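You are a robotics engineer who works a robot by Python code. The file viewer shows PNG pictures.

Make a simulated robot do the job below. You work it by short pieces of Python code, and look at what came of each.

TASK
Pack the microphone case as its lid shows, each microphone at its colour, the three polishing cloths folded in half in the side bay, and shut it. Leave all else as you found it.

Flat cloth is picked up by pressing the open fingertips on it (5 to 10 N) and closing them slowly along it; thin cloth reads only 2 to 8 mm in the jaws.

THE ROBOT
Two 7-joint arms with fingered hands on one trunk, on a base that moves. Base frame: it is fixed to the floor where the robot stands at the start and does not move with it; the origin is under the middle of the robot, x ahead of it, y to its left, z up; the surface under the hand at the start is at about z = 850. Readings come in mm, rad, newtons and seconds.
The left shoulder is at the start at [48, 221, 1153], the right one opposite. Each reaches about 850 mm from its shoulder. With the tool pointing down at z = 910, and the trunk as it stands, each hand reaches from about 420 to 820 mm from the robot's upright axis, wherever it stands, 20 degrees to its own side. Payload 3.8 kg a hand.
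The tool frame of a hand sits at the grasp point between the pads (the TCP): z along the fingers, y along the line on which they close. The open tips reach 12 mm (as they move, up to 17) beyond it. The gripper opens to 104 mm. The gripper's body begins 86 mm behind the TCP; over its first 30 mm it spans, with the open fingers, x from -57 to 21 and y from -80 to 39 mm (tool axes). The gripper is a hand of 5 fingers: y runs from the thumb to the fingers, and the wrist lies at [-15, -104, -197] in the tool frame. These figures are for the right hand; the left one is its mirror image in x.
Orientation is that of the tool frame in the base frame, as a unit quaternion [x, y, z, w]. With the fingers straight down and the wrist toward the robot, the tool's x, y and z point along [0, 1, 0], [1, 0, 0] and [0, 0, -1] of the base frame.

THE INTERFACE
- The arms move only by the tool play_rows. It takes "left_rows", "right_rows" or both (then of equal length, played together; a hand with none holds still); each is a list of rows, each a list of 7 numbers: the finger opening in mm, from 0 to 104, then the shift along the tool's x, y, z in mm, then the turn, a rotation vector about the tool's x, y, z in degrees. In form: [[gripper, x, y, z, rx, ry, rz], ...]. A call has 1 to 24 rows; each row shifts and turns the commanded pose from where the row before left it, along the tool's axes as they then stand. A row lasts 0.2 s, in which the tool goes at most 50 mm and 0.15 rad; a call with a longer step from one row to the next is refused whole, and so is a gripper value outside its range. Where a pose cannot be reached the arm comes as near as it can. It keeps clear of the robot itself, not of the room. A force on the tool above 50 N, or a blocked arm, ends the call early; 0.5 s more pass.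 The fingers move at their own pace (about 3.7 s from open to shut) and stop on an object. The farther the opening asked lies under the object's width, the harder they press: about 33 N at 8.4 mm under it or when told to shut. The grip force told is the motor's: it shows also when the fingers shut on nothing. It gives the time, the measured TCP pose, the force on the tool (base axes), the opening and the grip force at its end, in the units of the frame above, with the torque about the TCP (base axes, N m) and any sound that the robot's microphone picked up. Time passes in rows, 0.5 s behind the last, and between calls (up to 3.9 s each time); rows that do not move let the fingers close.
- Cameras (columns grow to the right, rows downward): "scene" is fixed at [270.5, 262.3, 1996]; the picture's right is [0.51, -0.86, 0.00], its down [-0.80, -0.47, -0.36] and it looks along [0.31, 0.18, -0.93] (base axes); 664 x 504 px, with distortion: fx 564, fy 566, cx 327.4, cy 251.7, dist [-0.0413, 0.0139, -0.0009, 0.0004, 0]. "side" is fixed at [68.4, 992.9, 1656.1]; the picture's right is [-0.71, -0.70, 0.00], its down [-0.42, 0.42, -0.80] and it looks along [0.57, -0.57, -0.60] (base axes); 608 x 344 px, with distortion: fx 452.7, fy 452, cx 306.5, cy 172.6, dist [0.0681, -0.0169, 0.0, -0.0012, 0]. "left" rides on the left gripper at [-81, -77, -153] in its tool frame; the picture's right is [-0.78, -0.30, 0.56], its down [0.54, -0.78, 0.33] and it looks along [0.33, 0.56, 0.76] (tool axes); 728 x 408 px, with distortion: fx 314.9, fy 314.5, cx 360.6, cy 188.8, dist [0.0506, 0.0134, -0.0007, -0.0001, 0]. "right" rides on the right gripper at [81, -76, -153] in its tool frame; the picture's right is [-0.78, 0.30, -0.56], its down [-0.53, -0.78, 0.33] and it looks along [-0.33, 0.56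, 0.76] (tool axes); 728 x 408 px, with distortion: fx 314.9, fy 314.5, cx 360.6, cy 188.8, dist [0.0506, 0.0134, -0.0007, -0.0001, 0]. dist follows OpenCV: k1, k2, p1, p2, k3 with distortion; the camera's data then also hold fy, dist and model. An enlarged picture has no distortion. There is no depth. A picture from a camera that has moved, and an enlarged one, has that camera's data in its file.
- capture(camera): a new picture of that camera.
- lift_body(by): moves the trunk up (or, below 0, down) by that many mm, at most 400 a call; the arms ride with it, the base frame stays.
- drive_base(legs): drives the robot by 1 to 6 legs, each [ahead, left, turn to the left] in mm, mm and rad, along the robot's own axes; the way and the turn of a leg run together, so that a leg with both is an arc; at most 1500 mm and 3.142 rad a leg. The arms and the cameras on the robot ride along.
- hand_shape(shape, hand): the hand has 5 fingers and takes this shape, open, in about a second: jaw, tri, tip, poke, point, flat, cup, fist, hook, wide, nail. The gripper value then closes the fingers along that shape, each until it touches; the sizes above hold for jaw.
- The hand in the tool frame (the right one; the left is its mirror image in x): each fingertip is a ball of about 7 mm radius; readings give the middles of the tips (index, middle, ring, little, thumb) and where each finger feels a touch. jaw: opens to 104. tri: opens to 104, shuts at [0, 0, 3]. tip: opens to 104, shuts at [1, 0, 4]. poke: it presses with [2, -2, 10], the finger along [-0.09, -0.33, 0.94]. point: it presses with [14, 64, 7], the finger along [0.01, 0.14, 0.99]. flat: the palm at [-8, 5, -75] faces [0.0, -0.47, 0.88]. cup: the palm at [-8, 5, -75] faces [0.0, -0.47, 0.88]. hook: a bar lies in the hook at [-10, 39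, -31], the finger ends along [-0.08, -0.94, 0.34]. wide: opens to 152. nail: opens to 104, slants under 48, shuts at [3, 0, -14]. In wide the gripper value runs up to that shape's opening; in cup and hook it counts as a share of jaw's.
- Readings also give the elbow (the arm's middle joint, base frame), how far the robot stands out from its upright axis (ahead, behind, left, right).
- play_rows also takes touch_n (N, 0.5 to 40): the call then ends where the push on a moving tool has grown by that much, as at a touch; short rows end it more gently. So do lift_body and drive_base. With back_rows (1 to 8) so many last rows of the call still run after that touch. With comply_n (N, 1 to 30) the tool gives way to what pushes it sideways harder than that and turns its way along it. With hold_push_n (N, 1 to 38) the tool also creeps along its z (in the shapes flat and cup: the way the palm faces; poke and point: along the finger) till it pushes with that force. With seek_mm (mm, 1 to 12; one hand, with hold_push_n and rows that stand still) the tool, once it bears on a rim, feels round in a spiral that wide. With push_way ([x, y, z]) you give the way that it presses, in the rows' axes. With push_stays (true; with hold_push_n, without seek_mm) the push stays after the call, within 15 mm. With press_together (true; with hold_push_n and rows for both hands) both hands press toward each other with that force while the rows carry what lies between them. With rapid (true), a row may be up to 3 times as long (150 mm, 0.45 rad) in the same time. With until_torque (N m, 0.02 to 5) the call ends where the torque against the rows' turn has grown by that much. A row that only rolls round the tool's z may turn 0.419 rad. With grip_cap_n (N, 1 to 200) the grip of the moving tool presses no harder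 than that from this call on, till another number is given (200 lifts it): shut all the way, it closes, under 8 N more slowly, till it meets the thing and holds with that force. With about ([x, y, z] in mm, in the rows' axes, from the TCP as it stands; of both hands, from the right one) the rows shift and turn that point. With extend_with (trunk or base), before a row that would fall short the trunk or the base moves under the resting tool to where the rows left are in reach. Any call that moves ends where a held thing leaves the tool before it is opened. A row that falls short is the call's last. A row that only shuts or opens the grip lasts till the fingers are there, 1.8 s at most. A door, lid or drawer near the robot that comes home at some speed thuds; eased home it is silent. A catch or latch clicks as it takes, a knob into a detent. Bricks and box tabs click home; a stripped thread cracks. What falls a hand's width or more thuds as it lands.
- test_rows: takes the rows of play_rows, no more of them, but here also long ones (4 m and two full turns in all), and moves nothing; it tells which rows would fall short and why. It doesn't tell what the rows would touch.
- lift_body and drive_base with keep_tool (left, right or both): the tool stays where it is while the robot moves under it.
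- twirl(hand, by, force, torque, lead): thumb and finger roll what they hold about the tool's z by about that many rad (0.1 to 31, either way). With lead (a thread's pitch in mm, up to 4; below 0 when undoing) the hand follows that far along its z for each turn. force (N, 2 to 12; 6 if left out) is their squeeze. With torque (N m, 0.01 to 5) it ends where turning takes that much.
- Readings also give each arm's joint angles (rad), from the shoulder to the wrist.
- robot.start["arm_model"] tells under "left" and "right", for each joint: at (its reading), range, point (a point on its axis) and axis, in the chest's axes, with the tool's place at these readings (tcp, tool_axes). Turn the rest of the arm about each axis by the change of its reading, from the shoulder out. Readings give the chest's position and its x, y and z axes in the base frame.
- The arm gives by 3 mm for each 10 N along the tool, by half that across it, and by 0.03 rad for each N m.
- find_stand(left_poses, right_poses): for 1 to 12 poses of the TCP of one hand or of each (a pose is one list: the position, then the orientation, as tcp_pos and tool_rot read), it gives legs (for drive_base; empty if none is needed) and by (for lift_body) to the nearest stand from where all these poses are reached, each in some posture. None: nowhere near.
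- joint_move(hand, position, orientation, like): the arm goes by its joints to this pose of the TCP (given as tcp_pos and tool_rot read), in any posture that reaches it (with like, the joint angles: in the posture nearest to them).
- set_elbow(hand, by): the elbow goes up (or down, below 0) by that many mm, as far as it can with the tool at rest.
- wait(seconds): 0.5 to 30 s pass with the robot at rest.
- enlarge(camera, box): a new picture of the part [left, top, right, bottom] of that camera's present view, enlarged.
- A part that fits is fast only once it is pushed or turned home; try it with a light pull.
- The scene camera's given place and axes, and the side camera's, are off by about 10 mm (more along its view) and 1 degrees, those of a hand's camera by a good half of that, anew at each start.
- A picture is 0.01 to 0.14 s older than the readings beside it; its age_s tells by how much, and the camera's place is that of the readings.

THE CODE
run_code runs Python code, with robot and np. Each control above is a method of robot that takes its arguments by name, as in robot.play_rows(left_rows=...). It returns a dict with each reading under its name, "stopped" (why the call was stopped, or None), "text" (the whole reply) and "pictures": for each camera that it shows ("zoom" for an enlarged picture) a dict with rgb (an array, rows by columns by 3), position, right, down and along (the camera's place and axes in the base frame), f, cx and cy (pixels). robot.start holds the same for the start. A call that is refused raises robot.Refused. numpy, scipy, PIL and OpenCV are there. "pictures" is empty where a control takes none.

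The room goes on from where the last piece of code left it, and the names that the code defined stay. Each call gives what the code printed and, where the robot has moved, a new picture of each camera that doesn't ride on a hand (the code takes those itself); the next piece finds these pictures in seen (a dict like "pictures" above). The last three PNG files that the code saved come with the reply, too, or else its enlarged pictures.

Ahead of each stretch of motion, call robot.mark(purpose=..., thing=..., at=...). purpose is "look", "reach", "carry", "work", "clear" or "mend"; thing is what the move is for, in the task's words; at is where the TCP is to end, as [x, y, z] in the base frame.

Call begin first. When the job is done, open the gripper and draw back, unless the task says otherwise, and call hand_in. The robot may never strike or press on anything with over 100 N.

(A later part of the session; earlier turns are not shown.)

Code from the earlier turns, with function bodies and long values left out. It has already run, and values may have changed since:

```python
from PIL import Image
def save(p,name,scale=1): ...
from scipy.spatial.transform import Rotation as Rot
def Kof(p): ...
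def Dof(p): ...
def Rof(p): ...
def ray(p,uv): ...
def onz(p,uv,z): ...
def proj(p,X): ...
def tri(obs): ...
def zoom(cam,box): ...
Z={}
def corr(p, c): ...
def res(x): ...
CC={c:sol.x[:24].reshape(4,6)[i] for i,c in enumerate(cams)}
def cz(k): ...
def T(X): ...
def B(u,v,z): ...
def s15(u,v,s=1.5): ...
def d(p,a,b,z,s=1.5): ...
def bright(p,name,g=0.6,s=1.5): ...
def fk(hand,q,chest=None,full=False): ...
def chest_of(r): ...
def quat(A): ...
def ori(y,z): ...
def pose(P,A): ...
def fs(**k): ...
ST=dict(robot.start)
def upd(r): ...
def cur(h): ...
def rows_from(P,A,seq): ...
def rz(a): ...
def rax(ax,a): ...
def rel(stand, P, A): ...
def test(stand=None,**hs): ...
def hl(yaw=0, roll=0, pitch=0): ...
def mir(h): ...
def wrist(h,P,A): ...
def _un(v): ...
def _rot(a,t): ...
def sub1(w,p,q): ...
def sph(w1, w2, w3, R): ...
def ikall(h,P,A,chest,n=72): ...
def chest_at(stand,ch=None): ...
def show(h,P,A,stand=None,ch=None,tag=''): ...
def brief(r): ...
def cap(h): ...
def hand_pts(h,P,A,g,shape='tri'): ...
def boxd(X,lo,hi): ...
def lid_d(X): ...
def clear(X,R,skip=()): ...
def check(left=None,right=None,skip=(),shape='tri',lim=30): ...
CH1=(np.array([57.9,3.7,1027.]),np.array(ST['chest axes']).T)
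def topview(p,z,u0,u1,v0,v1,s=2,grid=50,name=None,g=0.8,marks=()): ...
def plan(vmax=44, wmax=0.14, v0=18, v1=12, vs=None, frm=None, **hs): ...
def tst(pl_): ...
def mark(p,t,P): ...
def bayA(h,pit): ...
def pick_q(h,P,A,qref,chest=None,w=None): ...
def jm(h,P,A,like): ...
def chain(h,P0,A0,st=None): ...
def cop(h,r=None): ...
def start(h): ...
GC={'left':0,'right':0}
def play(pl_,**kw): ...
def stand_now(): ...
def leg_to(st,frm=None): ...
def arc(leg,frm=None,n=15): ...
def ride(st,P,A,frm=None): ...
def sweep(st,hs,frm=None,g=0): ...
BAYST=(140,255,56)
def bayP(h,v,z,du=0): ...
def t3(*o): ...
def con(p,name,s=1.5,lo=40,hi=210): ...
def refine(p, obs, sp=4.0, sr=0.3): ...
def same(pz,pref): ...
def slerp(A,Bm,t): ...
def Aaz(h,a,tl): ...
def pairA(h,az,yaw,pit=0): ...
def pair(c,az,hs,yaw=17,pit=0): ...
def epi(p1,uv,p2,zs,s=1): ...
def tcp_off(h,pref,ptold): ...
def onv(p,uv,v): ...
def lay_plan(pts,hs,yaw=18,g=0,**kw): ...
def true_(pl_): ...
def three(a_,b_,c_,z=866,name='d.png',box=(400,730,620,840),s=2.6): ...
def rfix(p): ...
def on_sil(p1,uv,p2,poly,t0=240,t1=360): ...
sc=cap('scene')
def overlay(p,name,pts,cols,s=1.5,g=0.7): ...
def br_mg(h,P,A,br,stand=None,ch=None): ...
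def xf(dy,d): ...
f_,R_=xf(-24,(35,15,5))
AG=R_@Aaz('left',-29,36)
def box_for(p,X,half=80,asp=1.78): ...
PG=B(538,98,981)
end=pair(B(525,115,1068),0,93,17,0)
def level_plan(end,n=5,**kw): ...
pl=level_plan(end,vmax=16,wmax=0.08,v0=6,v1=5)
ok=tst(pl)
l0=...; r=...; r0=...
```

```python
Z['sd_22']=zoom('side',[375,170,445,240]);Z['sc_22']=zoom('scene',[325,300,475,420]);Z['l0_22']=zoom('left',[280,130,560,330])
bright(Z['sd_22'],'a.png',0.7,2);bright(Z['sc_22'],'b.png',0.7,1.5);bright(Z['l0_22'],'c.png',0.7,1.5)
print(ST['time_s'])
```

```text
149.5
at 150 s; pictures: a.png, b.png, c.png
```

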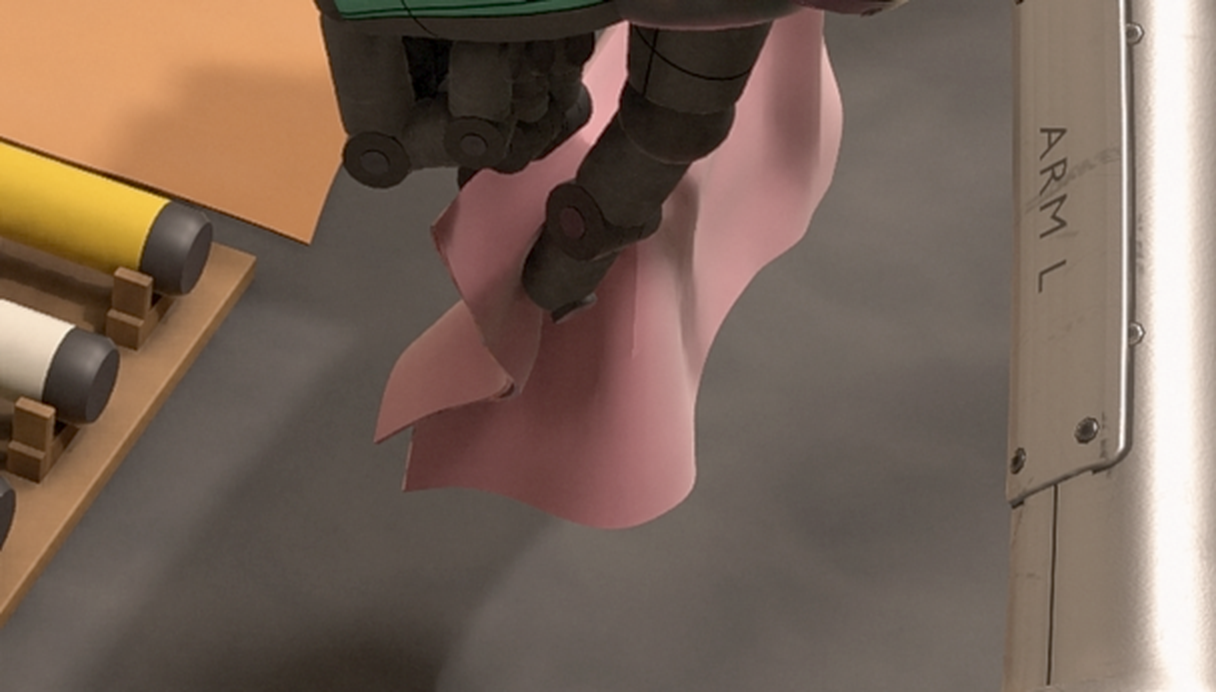

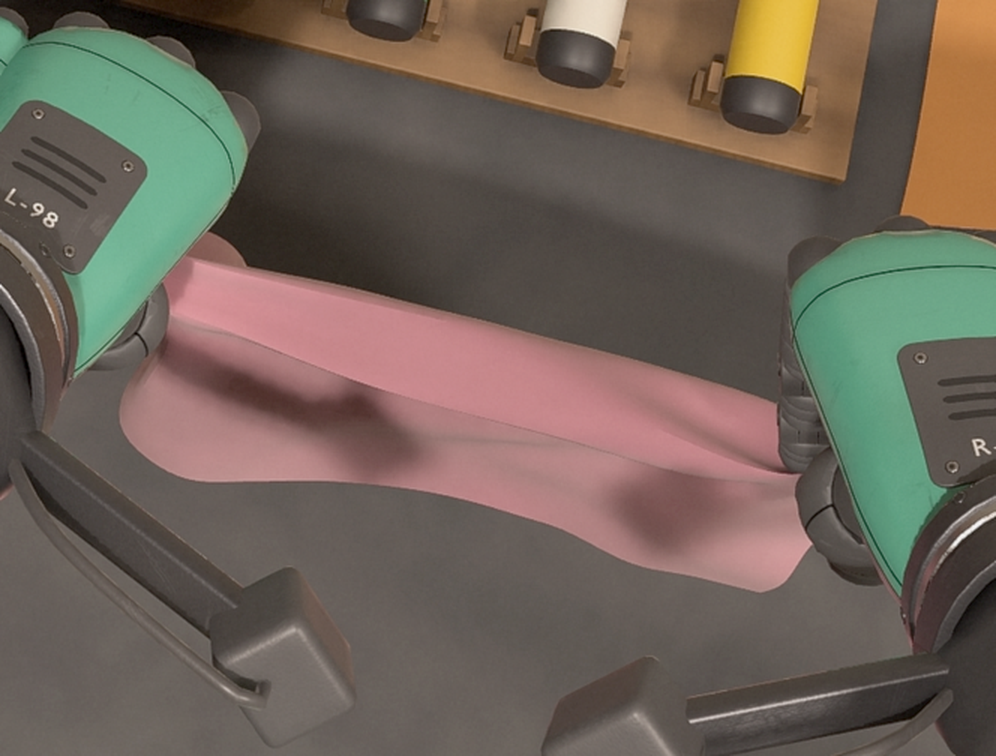

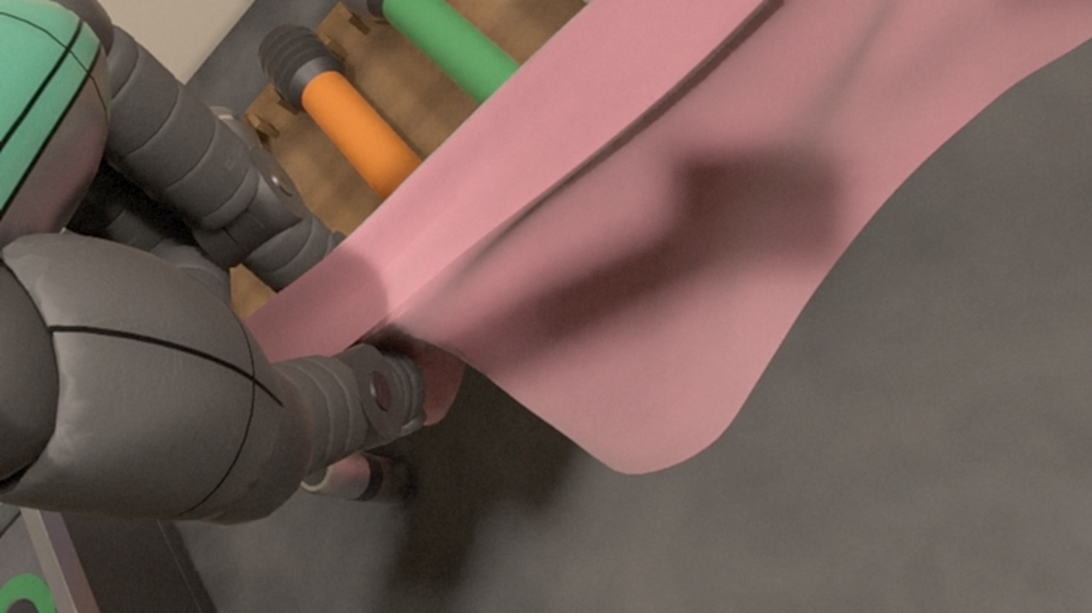

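```python
SD,S,L=cz('sd_22'),cz('sc_22'),cz('l0_22')
t3((SD,s15(690,480,2)),(S,s15(122,420)),(L,s15(630,472)))
print([onv(SD,s15(*q,2),v).round() for q in((378,440),(405,490)) for v in(170,190,210)])
lg=sweep(BAYST,{h:cur(h) for h in('left','right')})
frm={h:(0,)+ride(BAYST,*cur(h)) for h in('left','right')};print({h:T(frm[h][1]) for h in frm})
PTS=[(530,600,1035,0),(545,600,990,0),(553,650,965,0),(560,715,945,2),(562,755,912,3),(562,770,892,4)]
pl=lay_plan(PTS,96,vmax=20,v0=8,v1=5,frm=frm)
print(check(**true_(pl),lim=40))
for p in PTS:
    pp=pair(B(*p[:3]),90,96,18,p[3])
    for h in pp: show(h,*pp[h],BAYST,CH1,str(p[:3]))
```

```text
[ 495.3  196.6 1008.8] [4.8, 6.3, 2.4]
[array([568., 170., 965.]), array([562., 190., 984.]), array([ 556.,  210., 1002.]), array([560., 170., 954.]), array([554., 190., 972.]), array([548., 210., 991.])]
leg [188.8  69.4   1. ]
{'self': (19, 14)}
base max v 561.0 to leg 189.0
{'left': array([ 349.2,  734.5, 1067. ]), 'right': array([ 502.7,  629.1, 1076.2])}
{'self': (14, 2), 'r:lid': (18, 22), 'l:rimN': (5, 22), 'l:div': (27, 15), 'r:div': (27, 15), 'l:foam': (34, 15), 'r:foam': (34, 15), 'r:rimF': (8, 22), 'l:rimL': (-3, 22), 'r:rimL': (-3, 22), 'l:table': (32, 22), 'l:floor': (25, 22), 'r:table': (32, 22), 'r:floor': (25, 22)}
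(530, 600, 1035) left d=440 | br1 n=9 mg=0.29 q=[ 2.6  0.2 -1.6  1.8  1.7 -1.7  1.8] E=[  98.  660. 1210.] | br-1 n=9 mg=0.29 q=[ 2.6  0.2 -1.6  1.8 -1.5  1.7 -1.4] E=[  98.  660. 1210.]
(530, 600, 1035) right d=474 | br1 n=31 mg=0.30 q=[-0.2  2.2  0.8  1.6 -0.7  1.1  2.7] E=[ 620.  187. 1172.] | br-1 n=30 mg=0.61 q=[ 2.4  1.  -1.5  1.6  2.  -1.4 -0.3] E=[ 656.  209. 1096.]
(545, 600, 990) left d=433 | br1 n=11 mg=0.37 q=[ 2.6  0.2 -1.7  1.8  1.6 -1.6  1.8] E=[ 113.  661. 1202.] | br-1 n=11 mg=0.37 q=[ 2.6  0.2 -1.7  1.8 -1.5  1.6 -1.3] E=[ 113.  661. 1202.]
(545, 600, 990) right d=465 | br1 n=33 mg=0.35 q=[-0.3  2.2  0.8  1.7 -0.8  1.   2.7] E=[ 627.  183. 1160.] | br-1 n=31 mg=0.68 q=[ 2.3  1.1 -1.6  1.7  2.  -1.3 -0.3] E=[ 660.  198. 1079.]
(553, 650, 965) left d=439 | br1 n=14 mg=0.44 q=[ 2.5  0.2 -1.7  1.8  1.5 -1.6  1.8] E=[ 106.  680. 1183.] | br-1 n=14 mg=0.44 q=[ 2.5  0.2 -1.7  1.8 -1.6  1.6 -1.4] E=[ 106.  680. 1183.]
(553, 650, 965) right d=494 | br1 n=36 mg=0.34 q=[ 2.6  0.9 -2.2  1.5 -0.8  1.   2.7] E=[ 638.  232. 1141.] | br-1 n=35 mg=0.74 q=[ 2.2  1.  -1.6  1.5  2.  -1.2 -0.3] E=[ 659.  241. 1080.]
(560, 715, 945) left d=461 | br1 n=19 mg=0.53 q=[ 2.4  0.3 -1.8  1.7  1.5 -1.5  1.6] E=[  96.  699. 1160.] | br-1 n=19 mg=0.53 q=[ 2.4  0.3 -1.8  1.7 -1.7  1.5 -1.5] E=[  96.  699. 1160.]
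(560, 715, 945) right d=546 | br1 n=42 mg=0.41 q=[ 2.5  0.6 -2.2  1.2 -0.7  1.   2.6] E=[ 622.  308. 1140.] | br-1 n=42 mg=0.78 q=[ 2.2  0.7 -1.6  1.2  2.  -1.2 -0.4] E=[ 643.  312. 1079.]
(562, 755, 912) left d=473 | br1 n=23 mg=0.60 q=[ 2.4  0.3 -1.9  1.6  1.4 -1.4  1.6] E=[  94.  711. 1141.] | br-1 n=23 mg=0.60 q=[ 2.4  0.3 -1.9  1.6 -1.7  1.4 -1.6] E=[  94.  711. 1141.]
(562, 755, 912) right d=575 | br1 n=39 mg=0.47 q=[ 2.3  0.5 -2.1  1.  -0.7  1.   2.5] E=[ 610.  356. 1116.] | br-1 n=44 mg=0.82 q=[ 2.1  0.5 -1.7  1.   2.  -1.2 -0.5] E=[ 623.  355. 1077.]
(562, 770, 892) left d=478 | br1 n=26 mg=0.63 q=[ 2.3  0.4 -1.8  1.6  1.4 -1.4  1.5] E=[  93.  720. 1123.] | br-1 n=26 mg=0.63 q=[ 2.3  0.4 -1.8  1.6 -1.8  1.4 -1.6] E=[  93.  720. 1123.]
(562, 770, 892) right d=586 | br1 n=42 mg=0.49 q=[ 2.2  0.4 -2.1  0.9 -0.7  1.1  2.5] E=[ 602.  377. 1102.] | br-1 n=47 mg=0.82 q=[ 2.1  0.5 -1.7  0.9  2.  -1.2 -0.6] E=[ 613.  375. 1067.]
at 150 s; pictures: none, as the robot has not moved
```

```python
mark('carry','pink polishing cloth',frm['left'][1])
r=robot.drive_base(legs=[lg]);brief(r);print(stand_now())
l0=cap('left');r0=cap('right')
I=Image.new('RGB',(1456,408));I.paste(Image.fromarray(l0['rgb']),(0,0));I.paste(Image.fromarray(r0['rgb']),(728,0));I.save('a.png')
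for pit in(4,0,-4,-8):
    for v in(760,768):
        print(pit,v,check(**true_({h:[(0,)+x] for h,x in pair(B(562,v,892),90,96,18,pit).items()}),lim=25))
```

```text
t=153.4 stopped=None
 left: T=[ 350.   735.7 1065.7] w=0.0 gf=13.9 F=[ 0.3 -0.4 -0.7] q=[2.33, 0.794, -1.321, 1.878, 1.58, -1.566, 0.831] E=[ -32.1  731.5 1118. ]
 right: T=[ 504.5  630.  1075.3] w=0.0 gf=13.8 F=[-0.2  0.5  0. ] q=[2.361, 0.777, -1.332, 1.861, 1.587, -1.583, 0.838] E=[ 644.   277.2 1124.9]
(np.float64(139.0655201905119), np.float64(259.3333397273523), np.float64(56.278090627457566))
4 760 {'l:rimL': (5, 0), 'l:rimN': (5, 0), 'l:floor': (25, 0), 'r:rimL': (5, 0), 'r:rimF': (8, 0), 'r:floor': (25, 0), 'r:lid': (18, 0), 'self': (28, 0)}
4 768 {'l:rimL': (-1, 0), 'l:rimN': (5, 0), 'l:floor': (25, 0), 'r:rimL': (-1, 0), 'r:rimF': (8, 0), 'r:floor': (25, 0), 'r:lid': (18, 0), 'self': (28, 0)}
0 760 {'l:rimL': (9, 0), 'l:rimN': (7, 0), 'r:rimL': (9, 0), 'r:rimF': (10, 0), 'r:lid': (19, 0), 'self': (28, 0)}
0 768 {'l:rimL': (2, 0), 'l:rimN': (7, 0), 'r:rimL': (2, 0), 'r:rimF': (10, 0), 'r:lid': (19, 0), 'self': (28, 0)}
-4 760 {'l:rimL': (13, 0), 'l:rimN': (9, 0), 'r:rimL': (13, 0), 'r:rimF': (11, 0), 'r:lid': (19, 0), 'self': (28, 0)}
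-4 768 {'l:rimL': (5, 0), 'l:rimN': (9, 0), 'r:rimL': (5, 0), 'r:rimF': (11, 0), 'r:lid': (19, 0), 'self': (28, 0)}
-8 760 {'l:rimL': (16, 0), 'l:rimN': (11, 0), 'r:rimL': (16, 0), 'r:rimF': (13, 0), 'r:lid': (19, 0), 'self': (28, 0)}
-8 768 {'l:rimL': (8, 0), 'l:rimN': (11, 0), 'r:rimL': (8, 0), 'r:rimF': (13, 0), 'r:lid': (19, 0), 'self': (28, 0)}
at 154 s; pictures: scene, side, a.png
```

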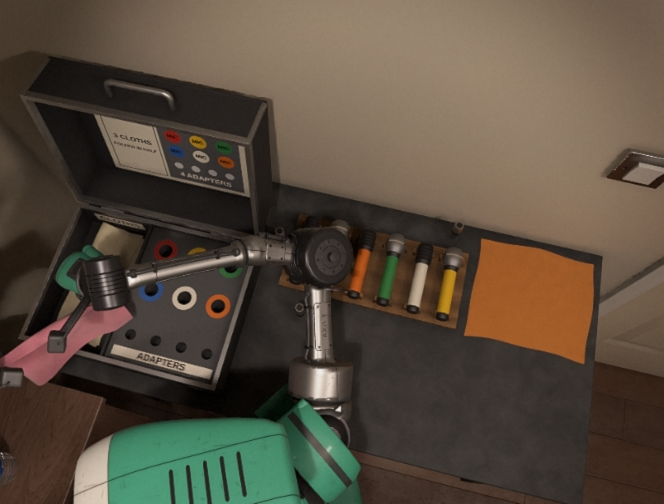

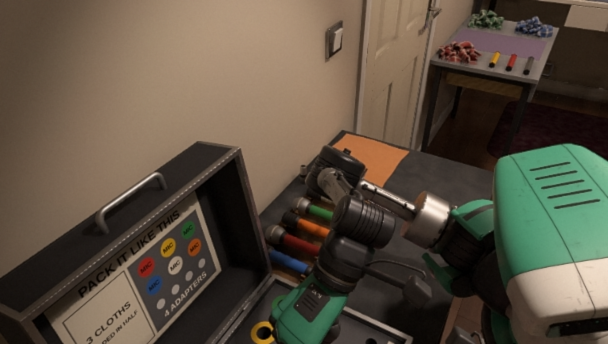

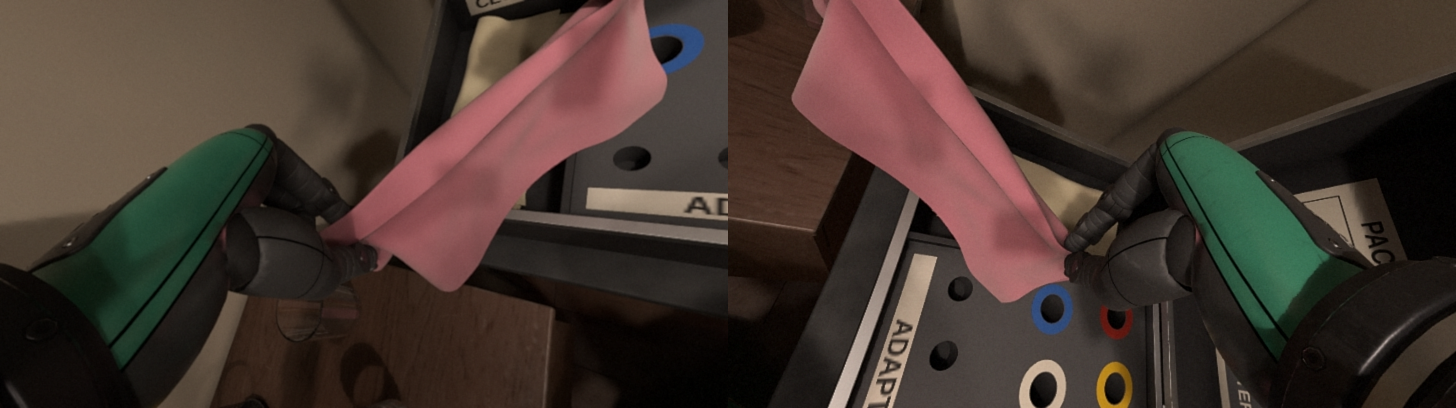

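```python
def pair_plan(pts,yaw=18,g=0,**kw):
    w={'left':[],'right':[]}
    for u,v,z,az,hs,pit in pts:
        pp=pair(B(u,v,z),az,hs,yaw,pit)
        for h in w: w[h].append((g,)+pp[h])
    return plan(**kw,**w)
pl=pair_plan([(470,650,1060,68,94,0),(515,612,1045,80,95,0),(550,592,1020,90,96,0),(556,600,985,90,96,0),(559,645,963,90,96,0),(560,695,950,90,96,-2)],vmax=26,wmax=0.09,v0=8,v1=6,vs=[26,26,22,16,16,16])
ok=tst(pl);print(check(**true_(pl),lim=40),[round(np.linalg.norm(a[1]-b[1])) for a,b in zip(pl['left'],pl['right'])])
def two(name='a.png',g=0.7):
    global l0,r0
    l0=cap('left');r0=cap('right')
    I=Image.new('RGB',(1456,408));I.paste(Image.fromarray((255*(l0['rgb']/255.)**g).astype(np.uint8)),(0,0));I.paste(Image.fromarray((255*(r0['rgb']/255.)**g).astype(np.uint8)),(728,0));I.save(name)
if ok:
    mark('carry','pink polishing cloth',pl['left'][-1][1]);r=play(pl);two()
```

```text
18 rows: every row is in reach
{'self': (20, 0), 'r:lid': (10, 9), 'l:div': (24, 15), 'r:div': (24, 15), 'l:foam': (30, 15), 'l:rimN': (30, 17), 'r:foam': (30, 15), 'r:rimF': (38, 17)} [187, 188, 188, 188, 189, 190, 190, 191, 192, 192, 192, 192, 192, 192, 192, 192, 192, 192]
t=158.1 stopped=None
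 left: T=[464.1 694.7 948.8] w=0.0 gf=13.9 F=[ 0.2 -0.6 -0.1] q=[2.375, 0.295, -1.702, 1.744, 1.367, -1.606, 1.682] E=[ 107.4  703.  1148.1]
 right: T=[655.9 694.7 957.2] w=0.0 gf=13.7 F=[-0.6  0.2 -0.4] q=[1.976, 0.826, -1.307, 1.379, 1.785, -1.267, -0.346] E=[ 662.8  285.2 1043. ]
  err left [ 0.1 -0.3 -0.2] 0.1
  err right [-0.1 -0.3  0.2] 0.2
["left joints allow a turn about the tool's z of: [2.967, -1.571]", "right joints allow a turn about the tool's z of: [2.967, -1.047]"]
at 158 s; pictures: scene, side, a.png
```

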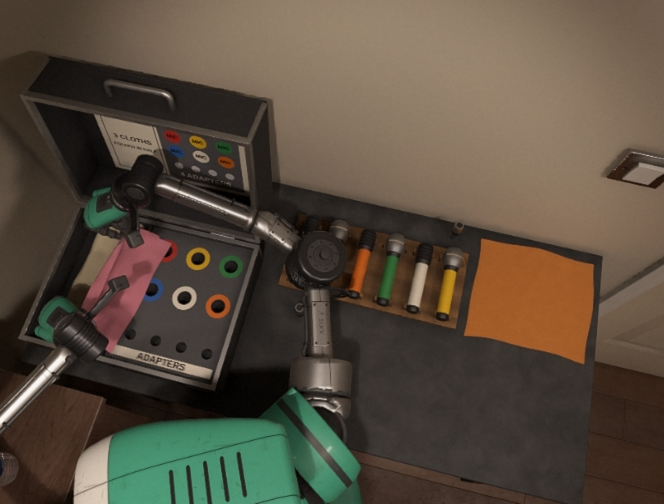

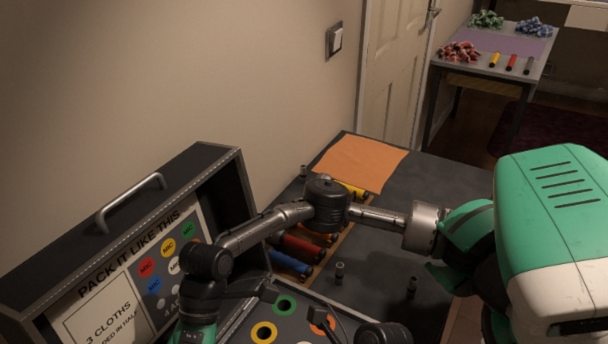

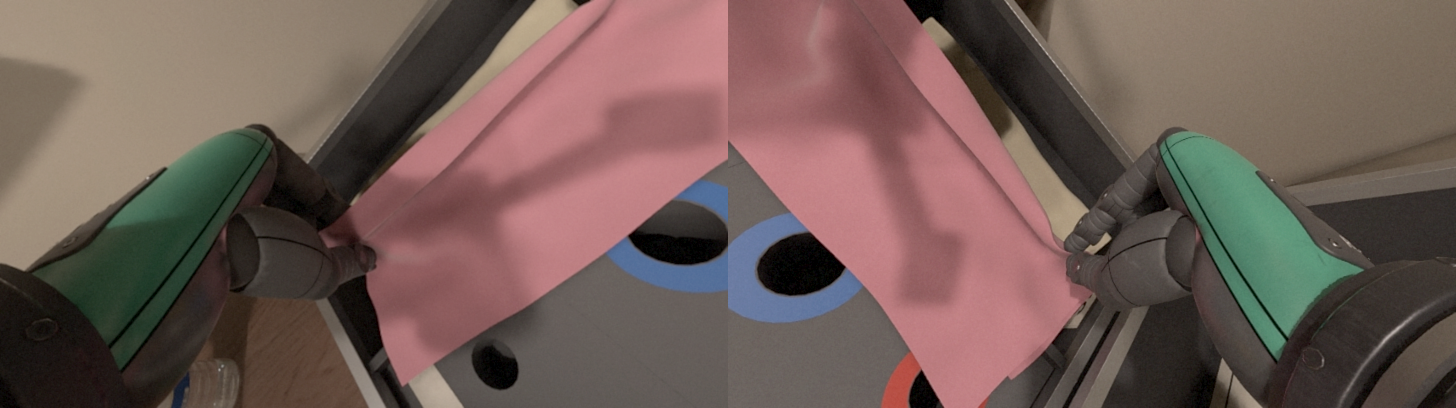

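```python
Z['sc_23']=zoom('scene',[10,190,230,380]);S=cz('sc_23')
three(S,corr(l0,CC['left']),rfix(r0),z=918,name='d.png',box=(410,730,570,820),s=2)
Z['r0_23']=zoom('right',[200,250,440,408]);bright(Z['r0_23'],'b.png',0.7)
```

```text
at 158 s; pictures: d.png, b.png
```

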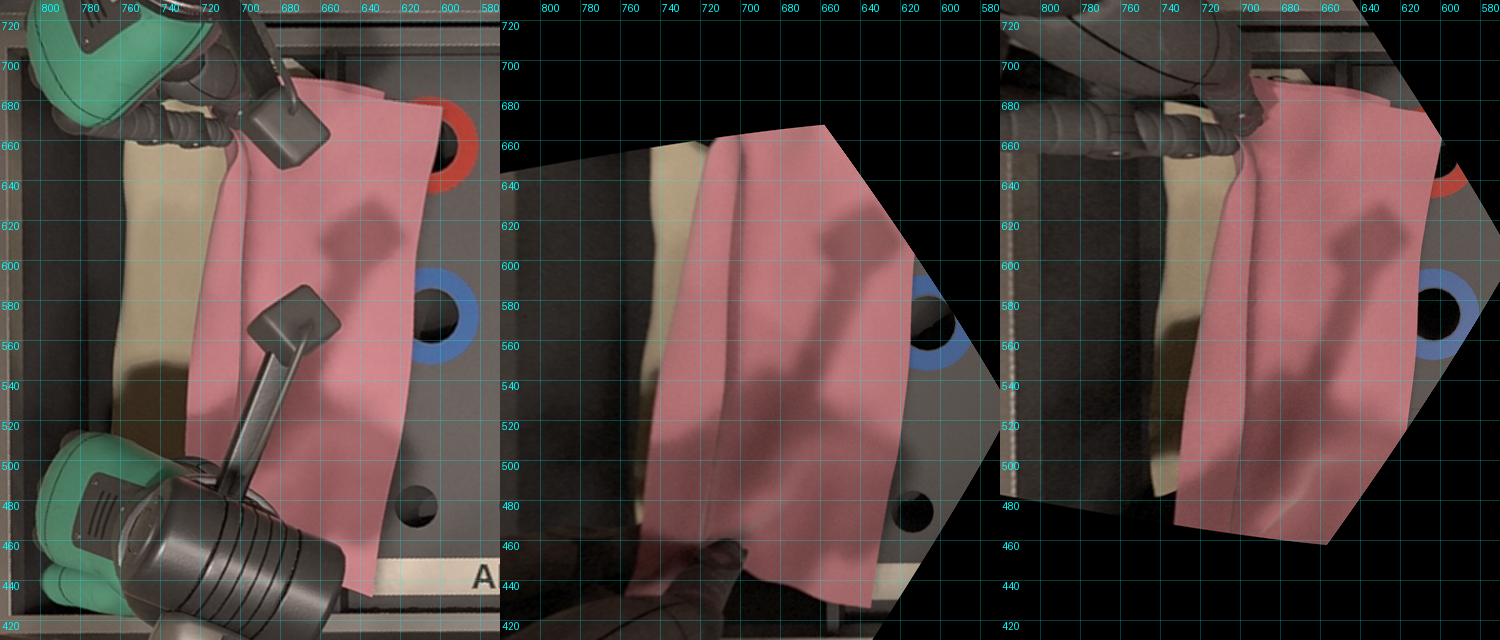

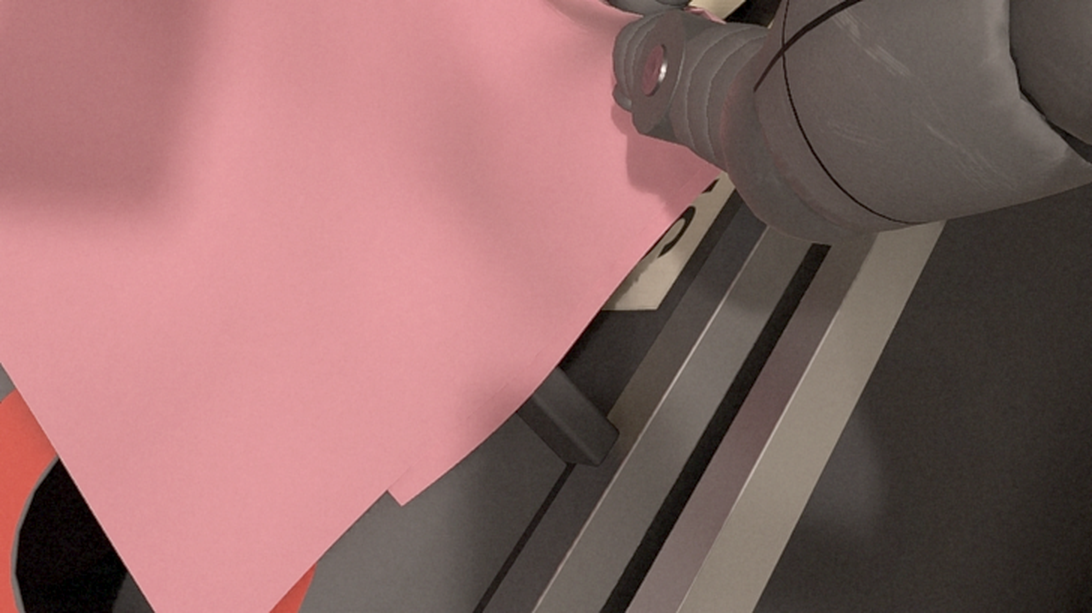

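```python
Z['r0_24']=zoom('right',[270,200,430,330]);bright(Z['r0_24'],'a.png',0.6)
Z['l0_24']=zoom('left',[290,190,530,400]);bright(Z['l0_24'],'b.png',0.6)
Z['sc_24']=zoom('scene',[95,205,185,275]);bright(Z['sc_24'],'c.png',0.6)
R17,S17=cz('r0_17'),cz('sc_17');S18=cz('sd_18')
# right end corners in the earlier hanging state
Rr=dict(R17);Rr['position']=f_(Rr['position']+B(-5,-2,-7))
for k in('right','down','along'): Rr[k]=R_@Rr[k]
a=t3((Rr,s15(610,443)),(S18,s15(708,340,2.2)));b=t3((Rr,s15(828,417)),(S18,s15(742,237,2.2)));p=t3((Rr,s15(832,128)),(S18,s15(632,108,2.2)))
print(np.linalg.norm(a-p),np.linalg.norm(b-p))
```

```text
[ 536.5   52.5 1061.5] [3.3, 3.3]
[ 540.7   14.4 1087.8] [1.8, 1.8]
[ 578.5   57.2 1154.4] [4.8, 4.8]
102.00270655373329 87.71577642108872
at 158 s; pictures: a.png, b.png, c.png
```

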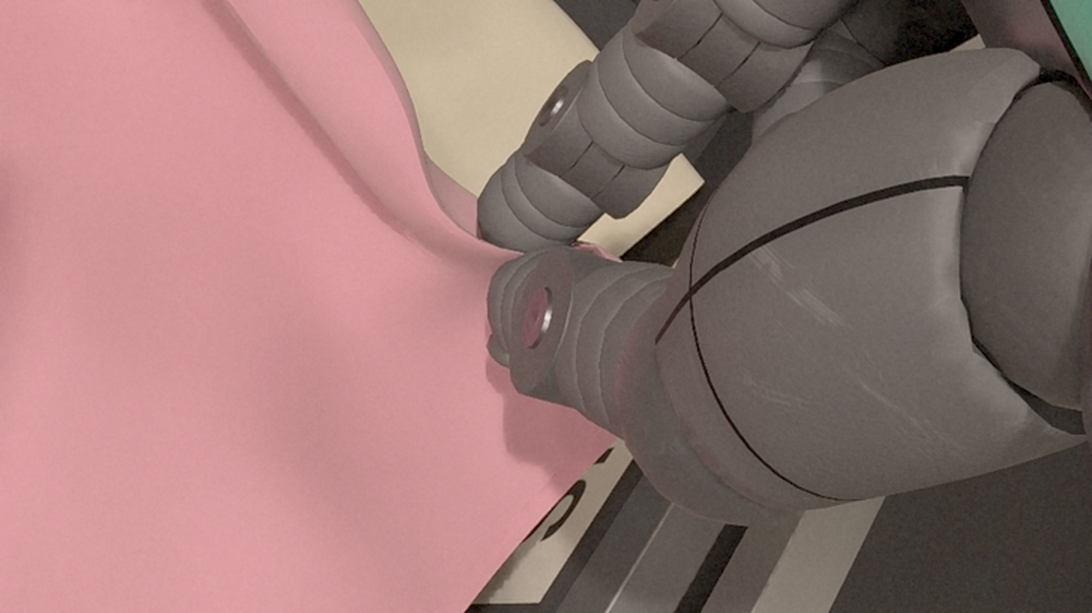

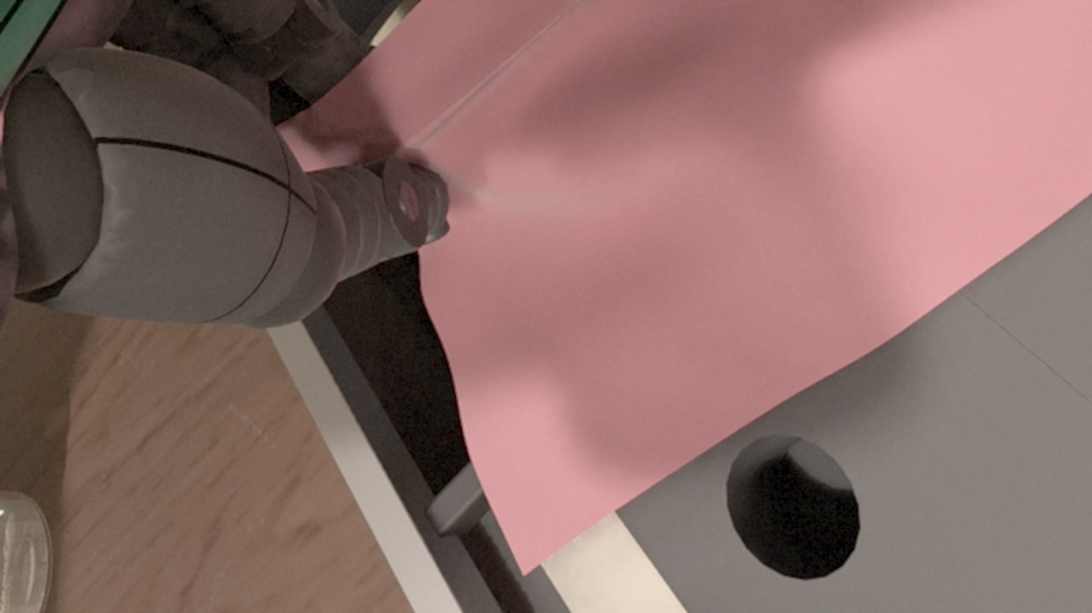

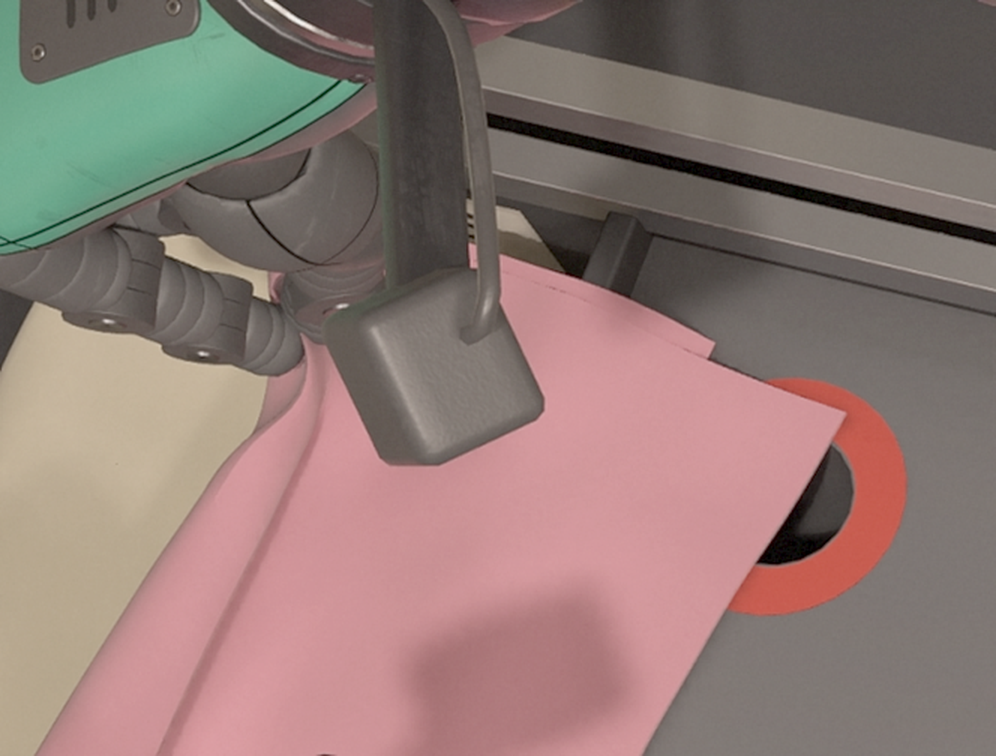

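```python
pl=pair_plan([(561,722,935,93,96,-4),(561,745,915,96,96,-7),(561,754,895,98,96,-8)],vmax=11,wmax=0.09,v0=7,v1=5)
ok=tst(pl);print(check(**true_(pl),lim=30))
if ok:
    mark('carry','pink polishing cloth',pl['left'][-1][1]);r=play(pl);two()
    Z['sc_25']=zoom('scene',[10,190,230,380]);S=cz('sc_25')
    three(S,corr(l0,CC['left']),rfix(r0),z=872,name='d.png',box=(410,730,610,830),s=2.2)
```

```text
10 rows: every row is in reach
{'l:rimN': (13, 9), 'self': (28, 0), 'r:rimL': (10, 9), 'r:rimF': (19, 9), 'r:lid': (24, 9), 'l:floor': (29, 9), 'r:floor': (29, 9)}
t=160.6 stopped=None
 left: T=[466.5 740.7 894.1] w=0.0 gf=14.2 F=[ 0.3 -0.2 -0.1] q=[2.316, 0.25, -1.843, 1.702, 1.22, -1.597, 1.824] E=[ 124.   706.1 1129.1]
 right: T=[657.2 766.9 902.1] w=0.0 gf=13.9 F=[-0.4  0.3  0.1] q=[1.854, 0.634, -1.286, 1.101, 1.847, -1.129, -0.661] E=[ 644.8  339.4 1015.1]
  err left [0.6 0.  0.1] 0.4
  err right [ 1.1 -0.4  0.1] 0.2
["left joints allow a turn about the tool's z of: [3.142, -1.571]", "right joints allow a turn about the tool's z of: [2.618, -0.524]"]
at 161 s; pictures: scene, side, a.png, d.png
```

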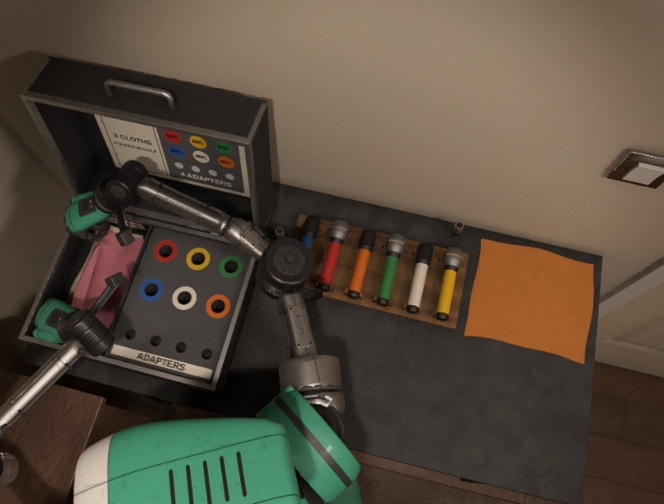

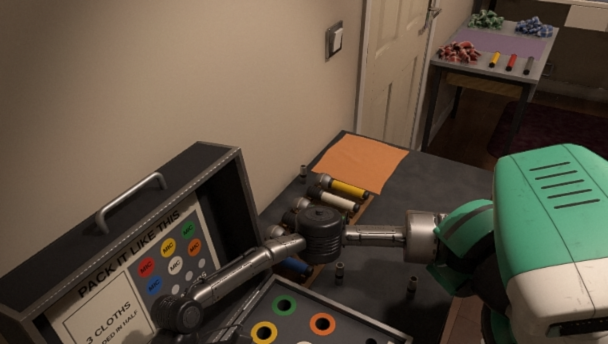

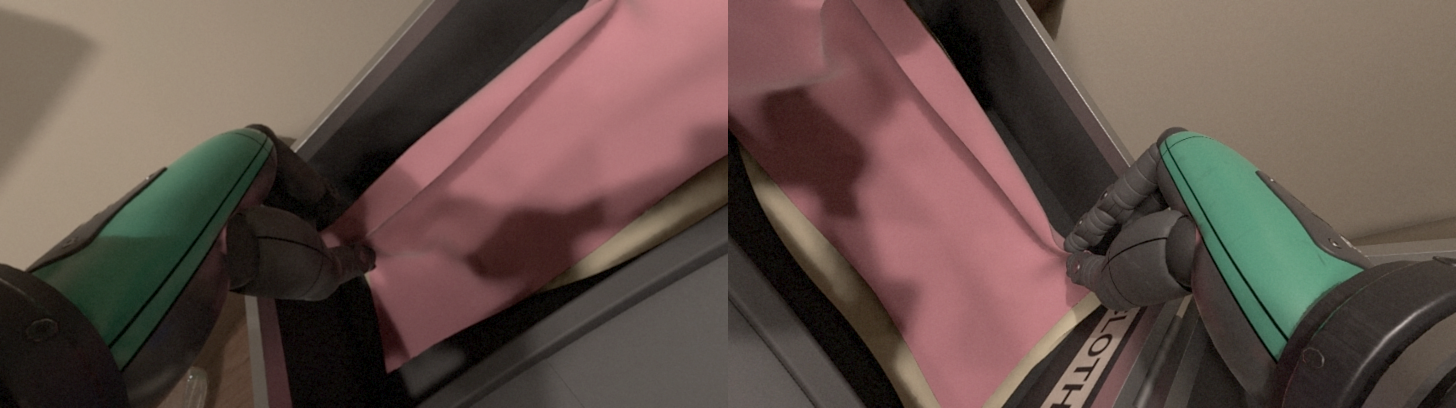

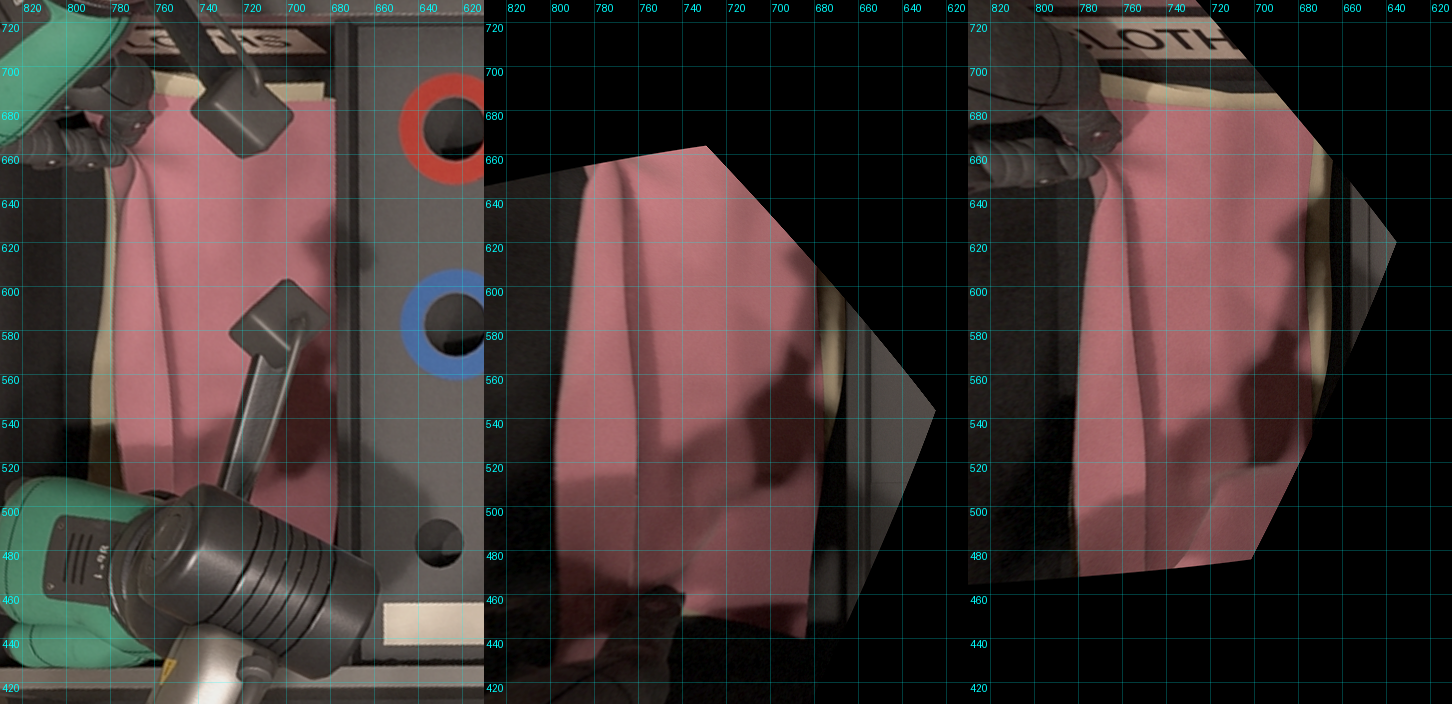

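```python
Z['r0_25']=zoom('right',[180,270,420,408]);con(Z['r0_25'],'a.png',1.5,20,190)
Z['l0_25']=zoom('left',[300,240,560,390]);bright(Z['l0_25'],'b.png',0.55)
Z['sc_26']=zoom('scene',[85,205,165,265]);bright(Z['sc_26'],'c.png',0.7)
```

```text
at 161 s; pictures: a.png, b.png, c.png
```

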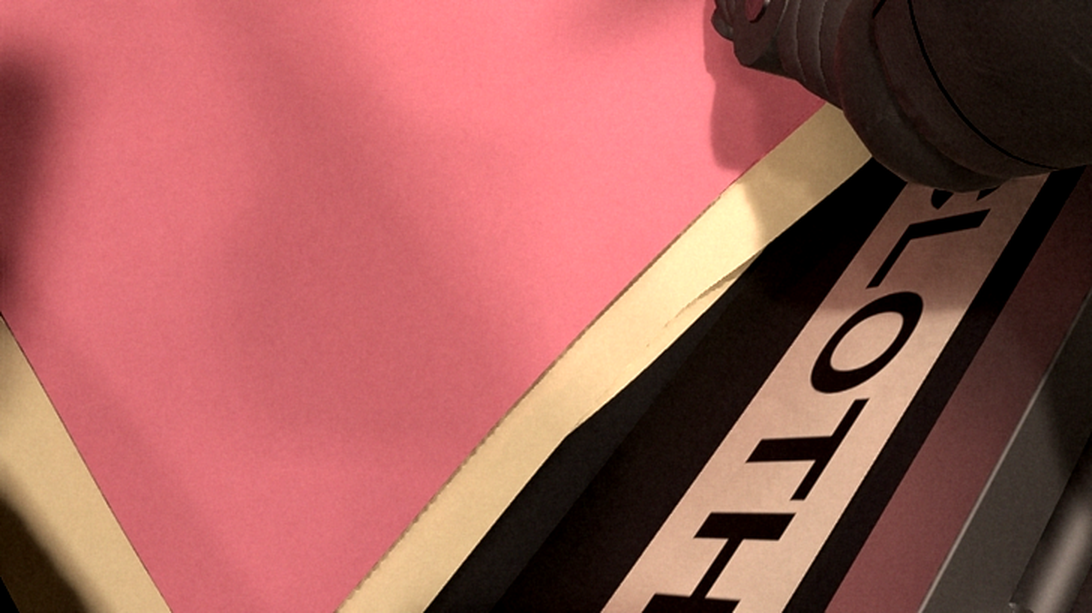

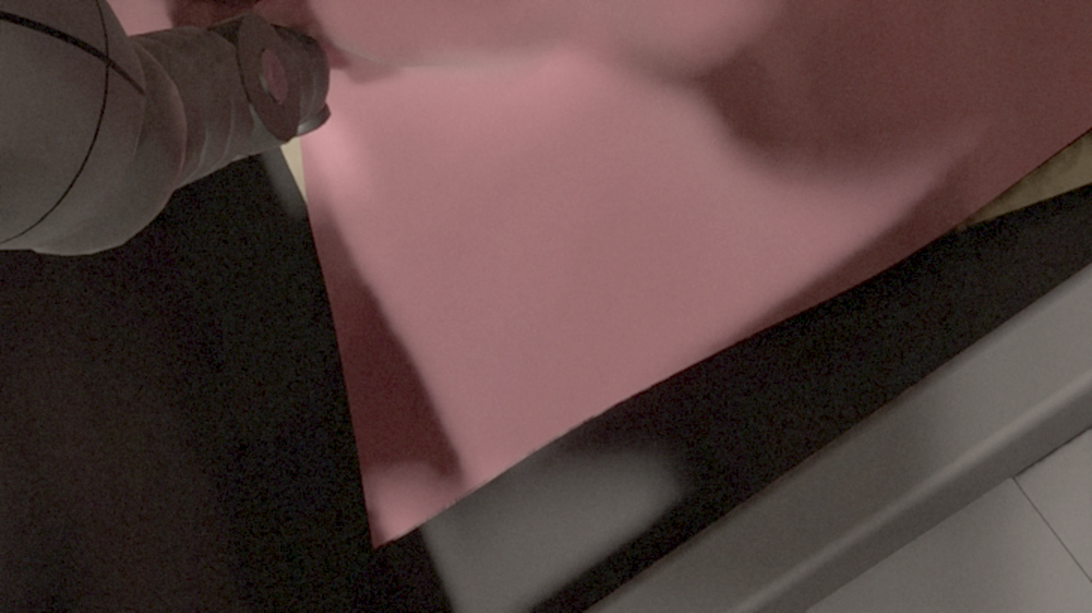

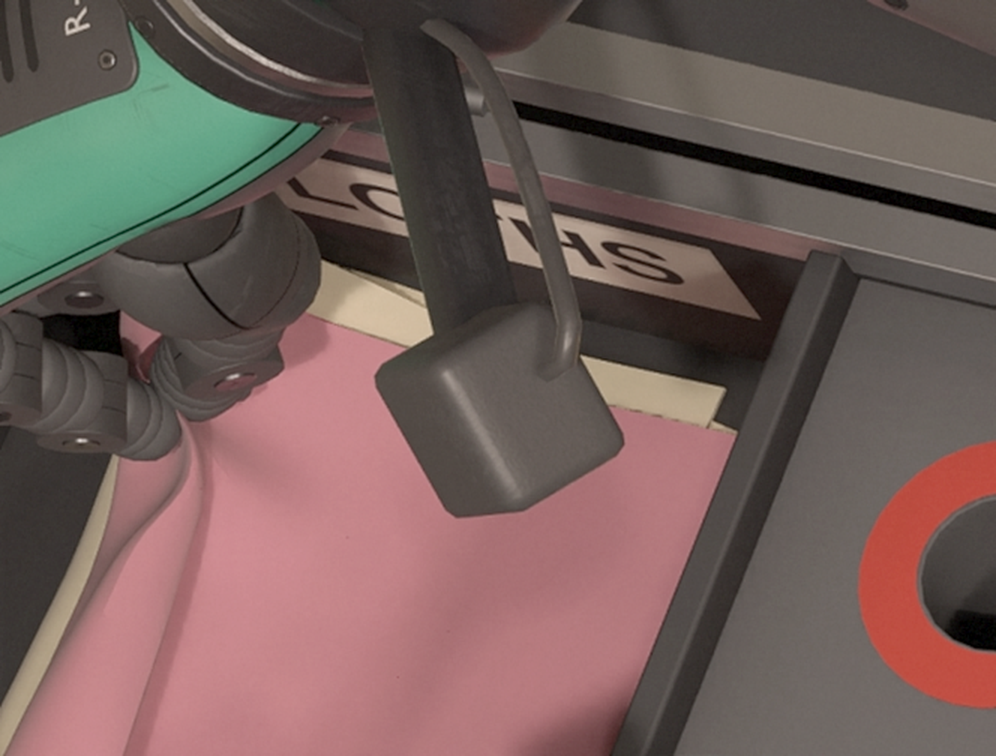

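```python
def pair_plan2(pts,yaw=18,**kw):
    w={'left':[],'right':[]}
    for g,u,v,z,az,hs,pit in pts:
        pp=pair(B(u,v,z),az,hs,yaw,pit)
        for h in w: w[h].append((g,)+pp[h])
    return w if kw.get('raw') else plan(**kw,**w)
w=pair_plan2([(0,561,756,890,98,96,-9),(0,561,757,885,98,96,-10),(8,561,756,885,98,96,-10),(15,561,754,885,98,96,-10),(18,561,753,886,98,96,-10),(18,561,753,892,98,96,-10),(18,561,753,903,98,96,-9),(18,561,752,920,97,96,-8),(18,560,750,942,96,96,-8),(18,558,744,965,94,96,-8),(18,556,738,980,92,96,-8)],raw=1)
print(check(**true_(w),lim=30));ok=tst(w)
if ok:
    mark('carry','pink polishing cloth',w['left'][1][1]);r=play({h:w[h][:2] for h in w})
    mark('clear','pink polishing cloth',w['left'][-1][1]);r=play({h:w[h][2:] for h in w});two()
    Z['sc_27']=zoom('scene',[10,190,230,380]);S=cz('sc_27')
    three(S,corr(l0,CC['left']),rfix(r0),z=872,name='d.png',box=(410,730,610,830),s=2.2)
```

```text
{'l:rimN': (4, 1), 'l:floor': (15, 3), 'r:rimL': (4, 1), 'r:rimF': (13, 3), 'r:floor': (15, 3), 'r:lid': (19, 3), 'self': (28, 0), 'l:table': (22, 3), 'r:table': (22, 3), 'l:div': (25, 4), 'l:foam': (28, 4)}
11 rows: every row is in reach
t=161.4 stopped=None
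 left: T=[465.5 742.9 884.8] w=0.0 gf=13.9 F=[ 0.2 -0.1 -0.1] q=[2.307, 0.234, -1.866, 1.705, 1.189, -1.604, 1.838] E=[ 128.9  705.5 1126.1]
 right: T=[655.3 770.8 892. ] w=0.0 gf=14.2 F=[-0.4  0.4 -0.3] q=[1.82, 0.648, -1.278, 1.129, 1.841, -1.082, -0.674] E=[ 646.8  335.6 1006.9]
  err left [-0.5 -0.7  0.8] 0.3
  err right [-0.7  0.4  0. ] 0.3
["left joints allow a turn about the tool's z of: [3.316, -1.571]", "right joints allow a turn about the tool's z of: [2.793, -0.524]"]
t=163.7 stopped=None
 left: T=[460.1 734.8 978.8] w=16.7 gf=0.1 F=[-0.1  0.   0. ] q=[2.428, 0.311, -1.724, 1.689, 1.312, -1.628, 1.616] E=[ 100.5  700.3 1158. ]
 right: T=[652.3 741.1 986.7] w=19.4 gf=0.1 F=[-0.1  0.3 -0.1] q=[2.005, 0.707, -1.286, 1.22, 1.812, -1.21, -0.429] E=[ 652.   317.5 1051.1]
  err left [-0.   0.1 -0.2] 0.1
  err right [ 0.4 -0.3 -0.3] 0.3
["left joints allow a turn about the tool's z of: [2.967, -1.571]", "right joints allow a turn about the tool's z of: [2.618, -0.698]"]
at 164 s; pictures: scene, side, a.png, d.png
```

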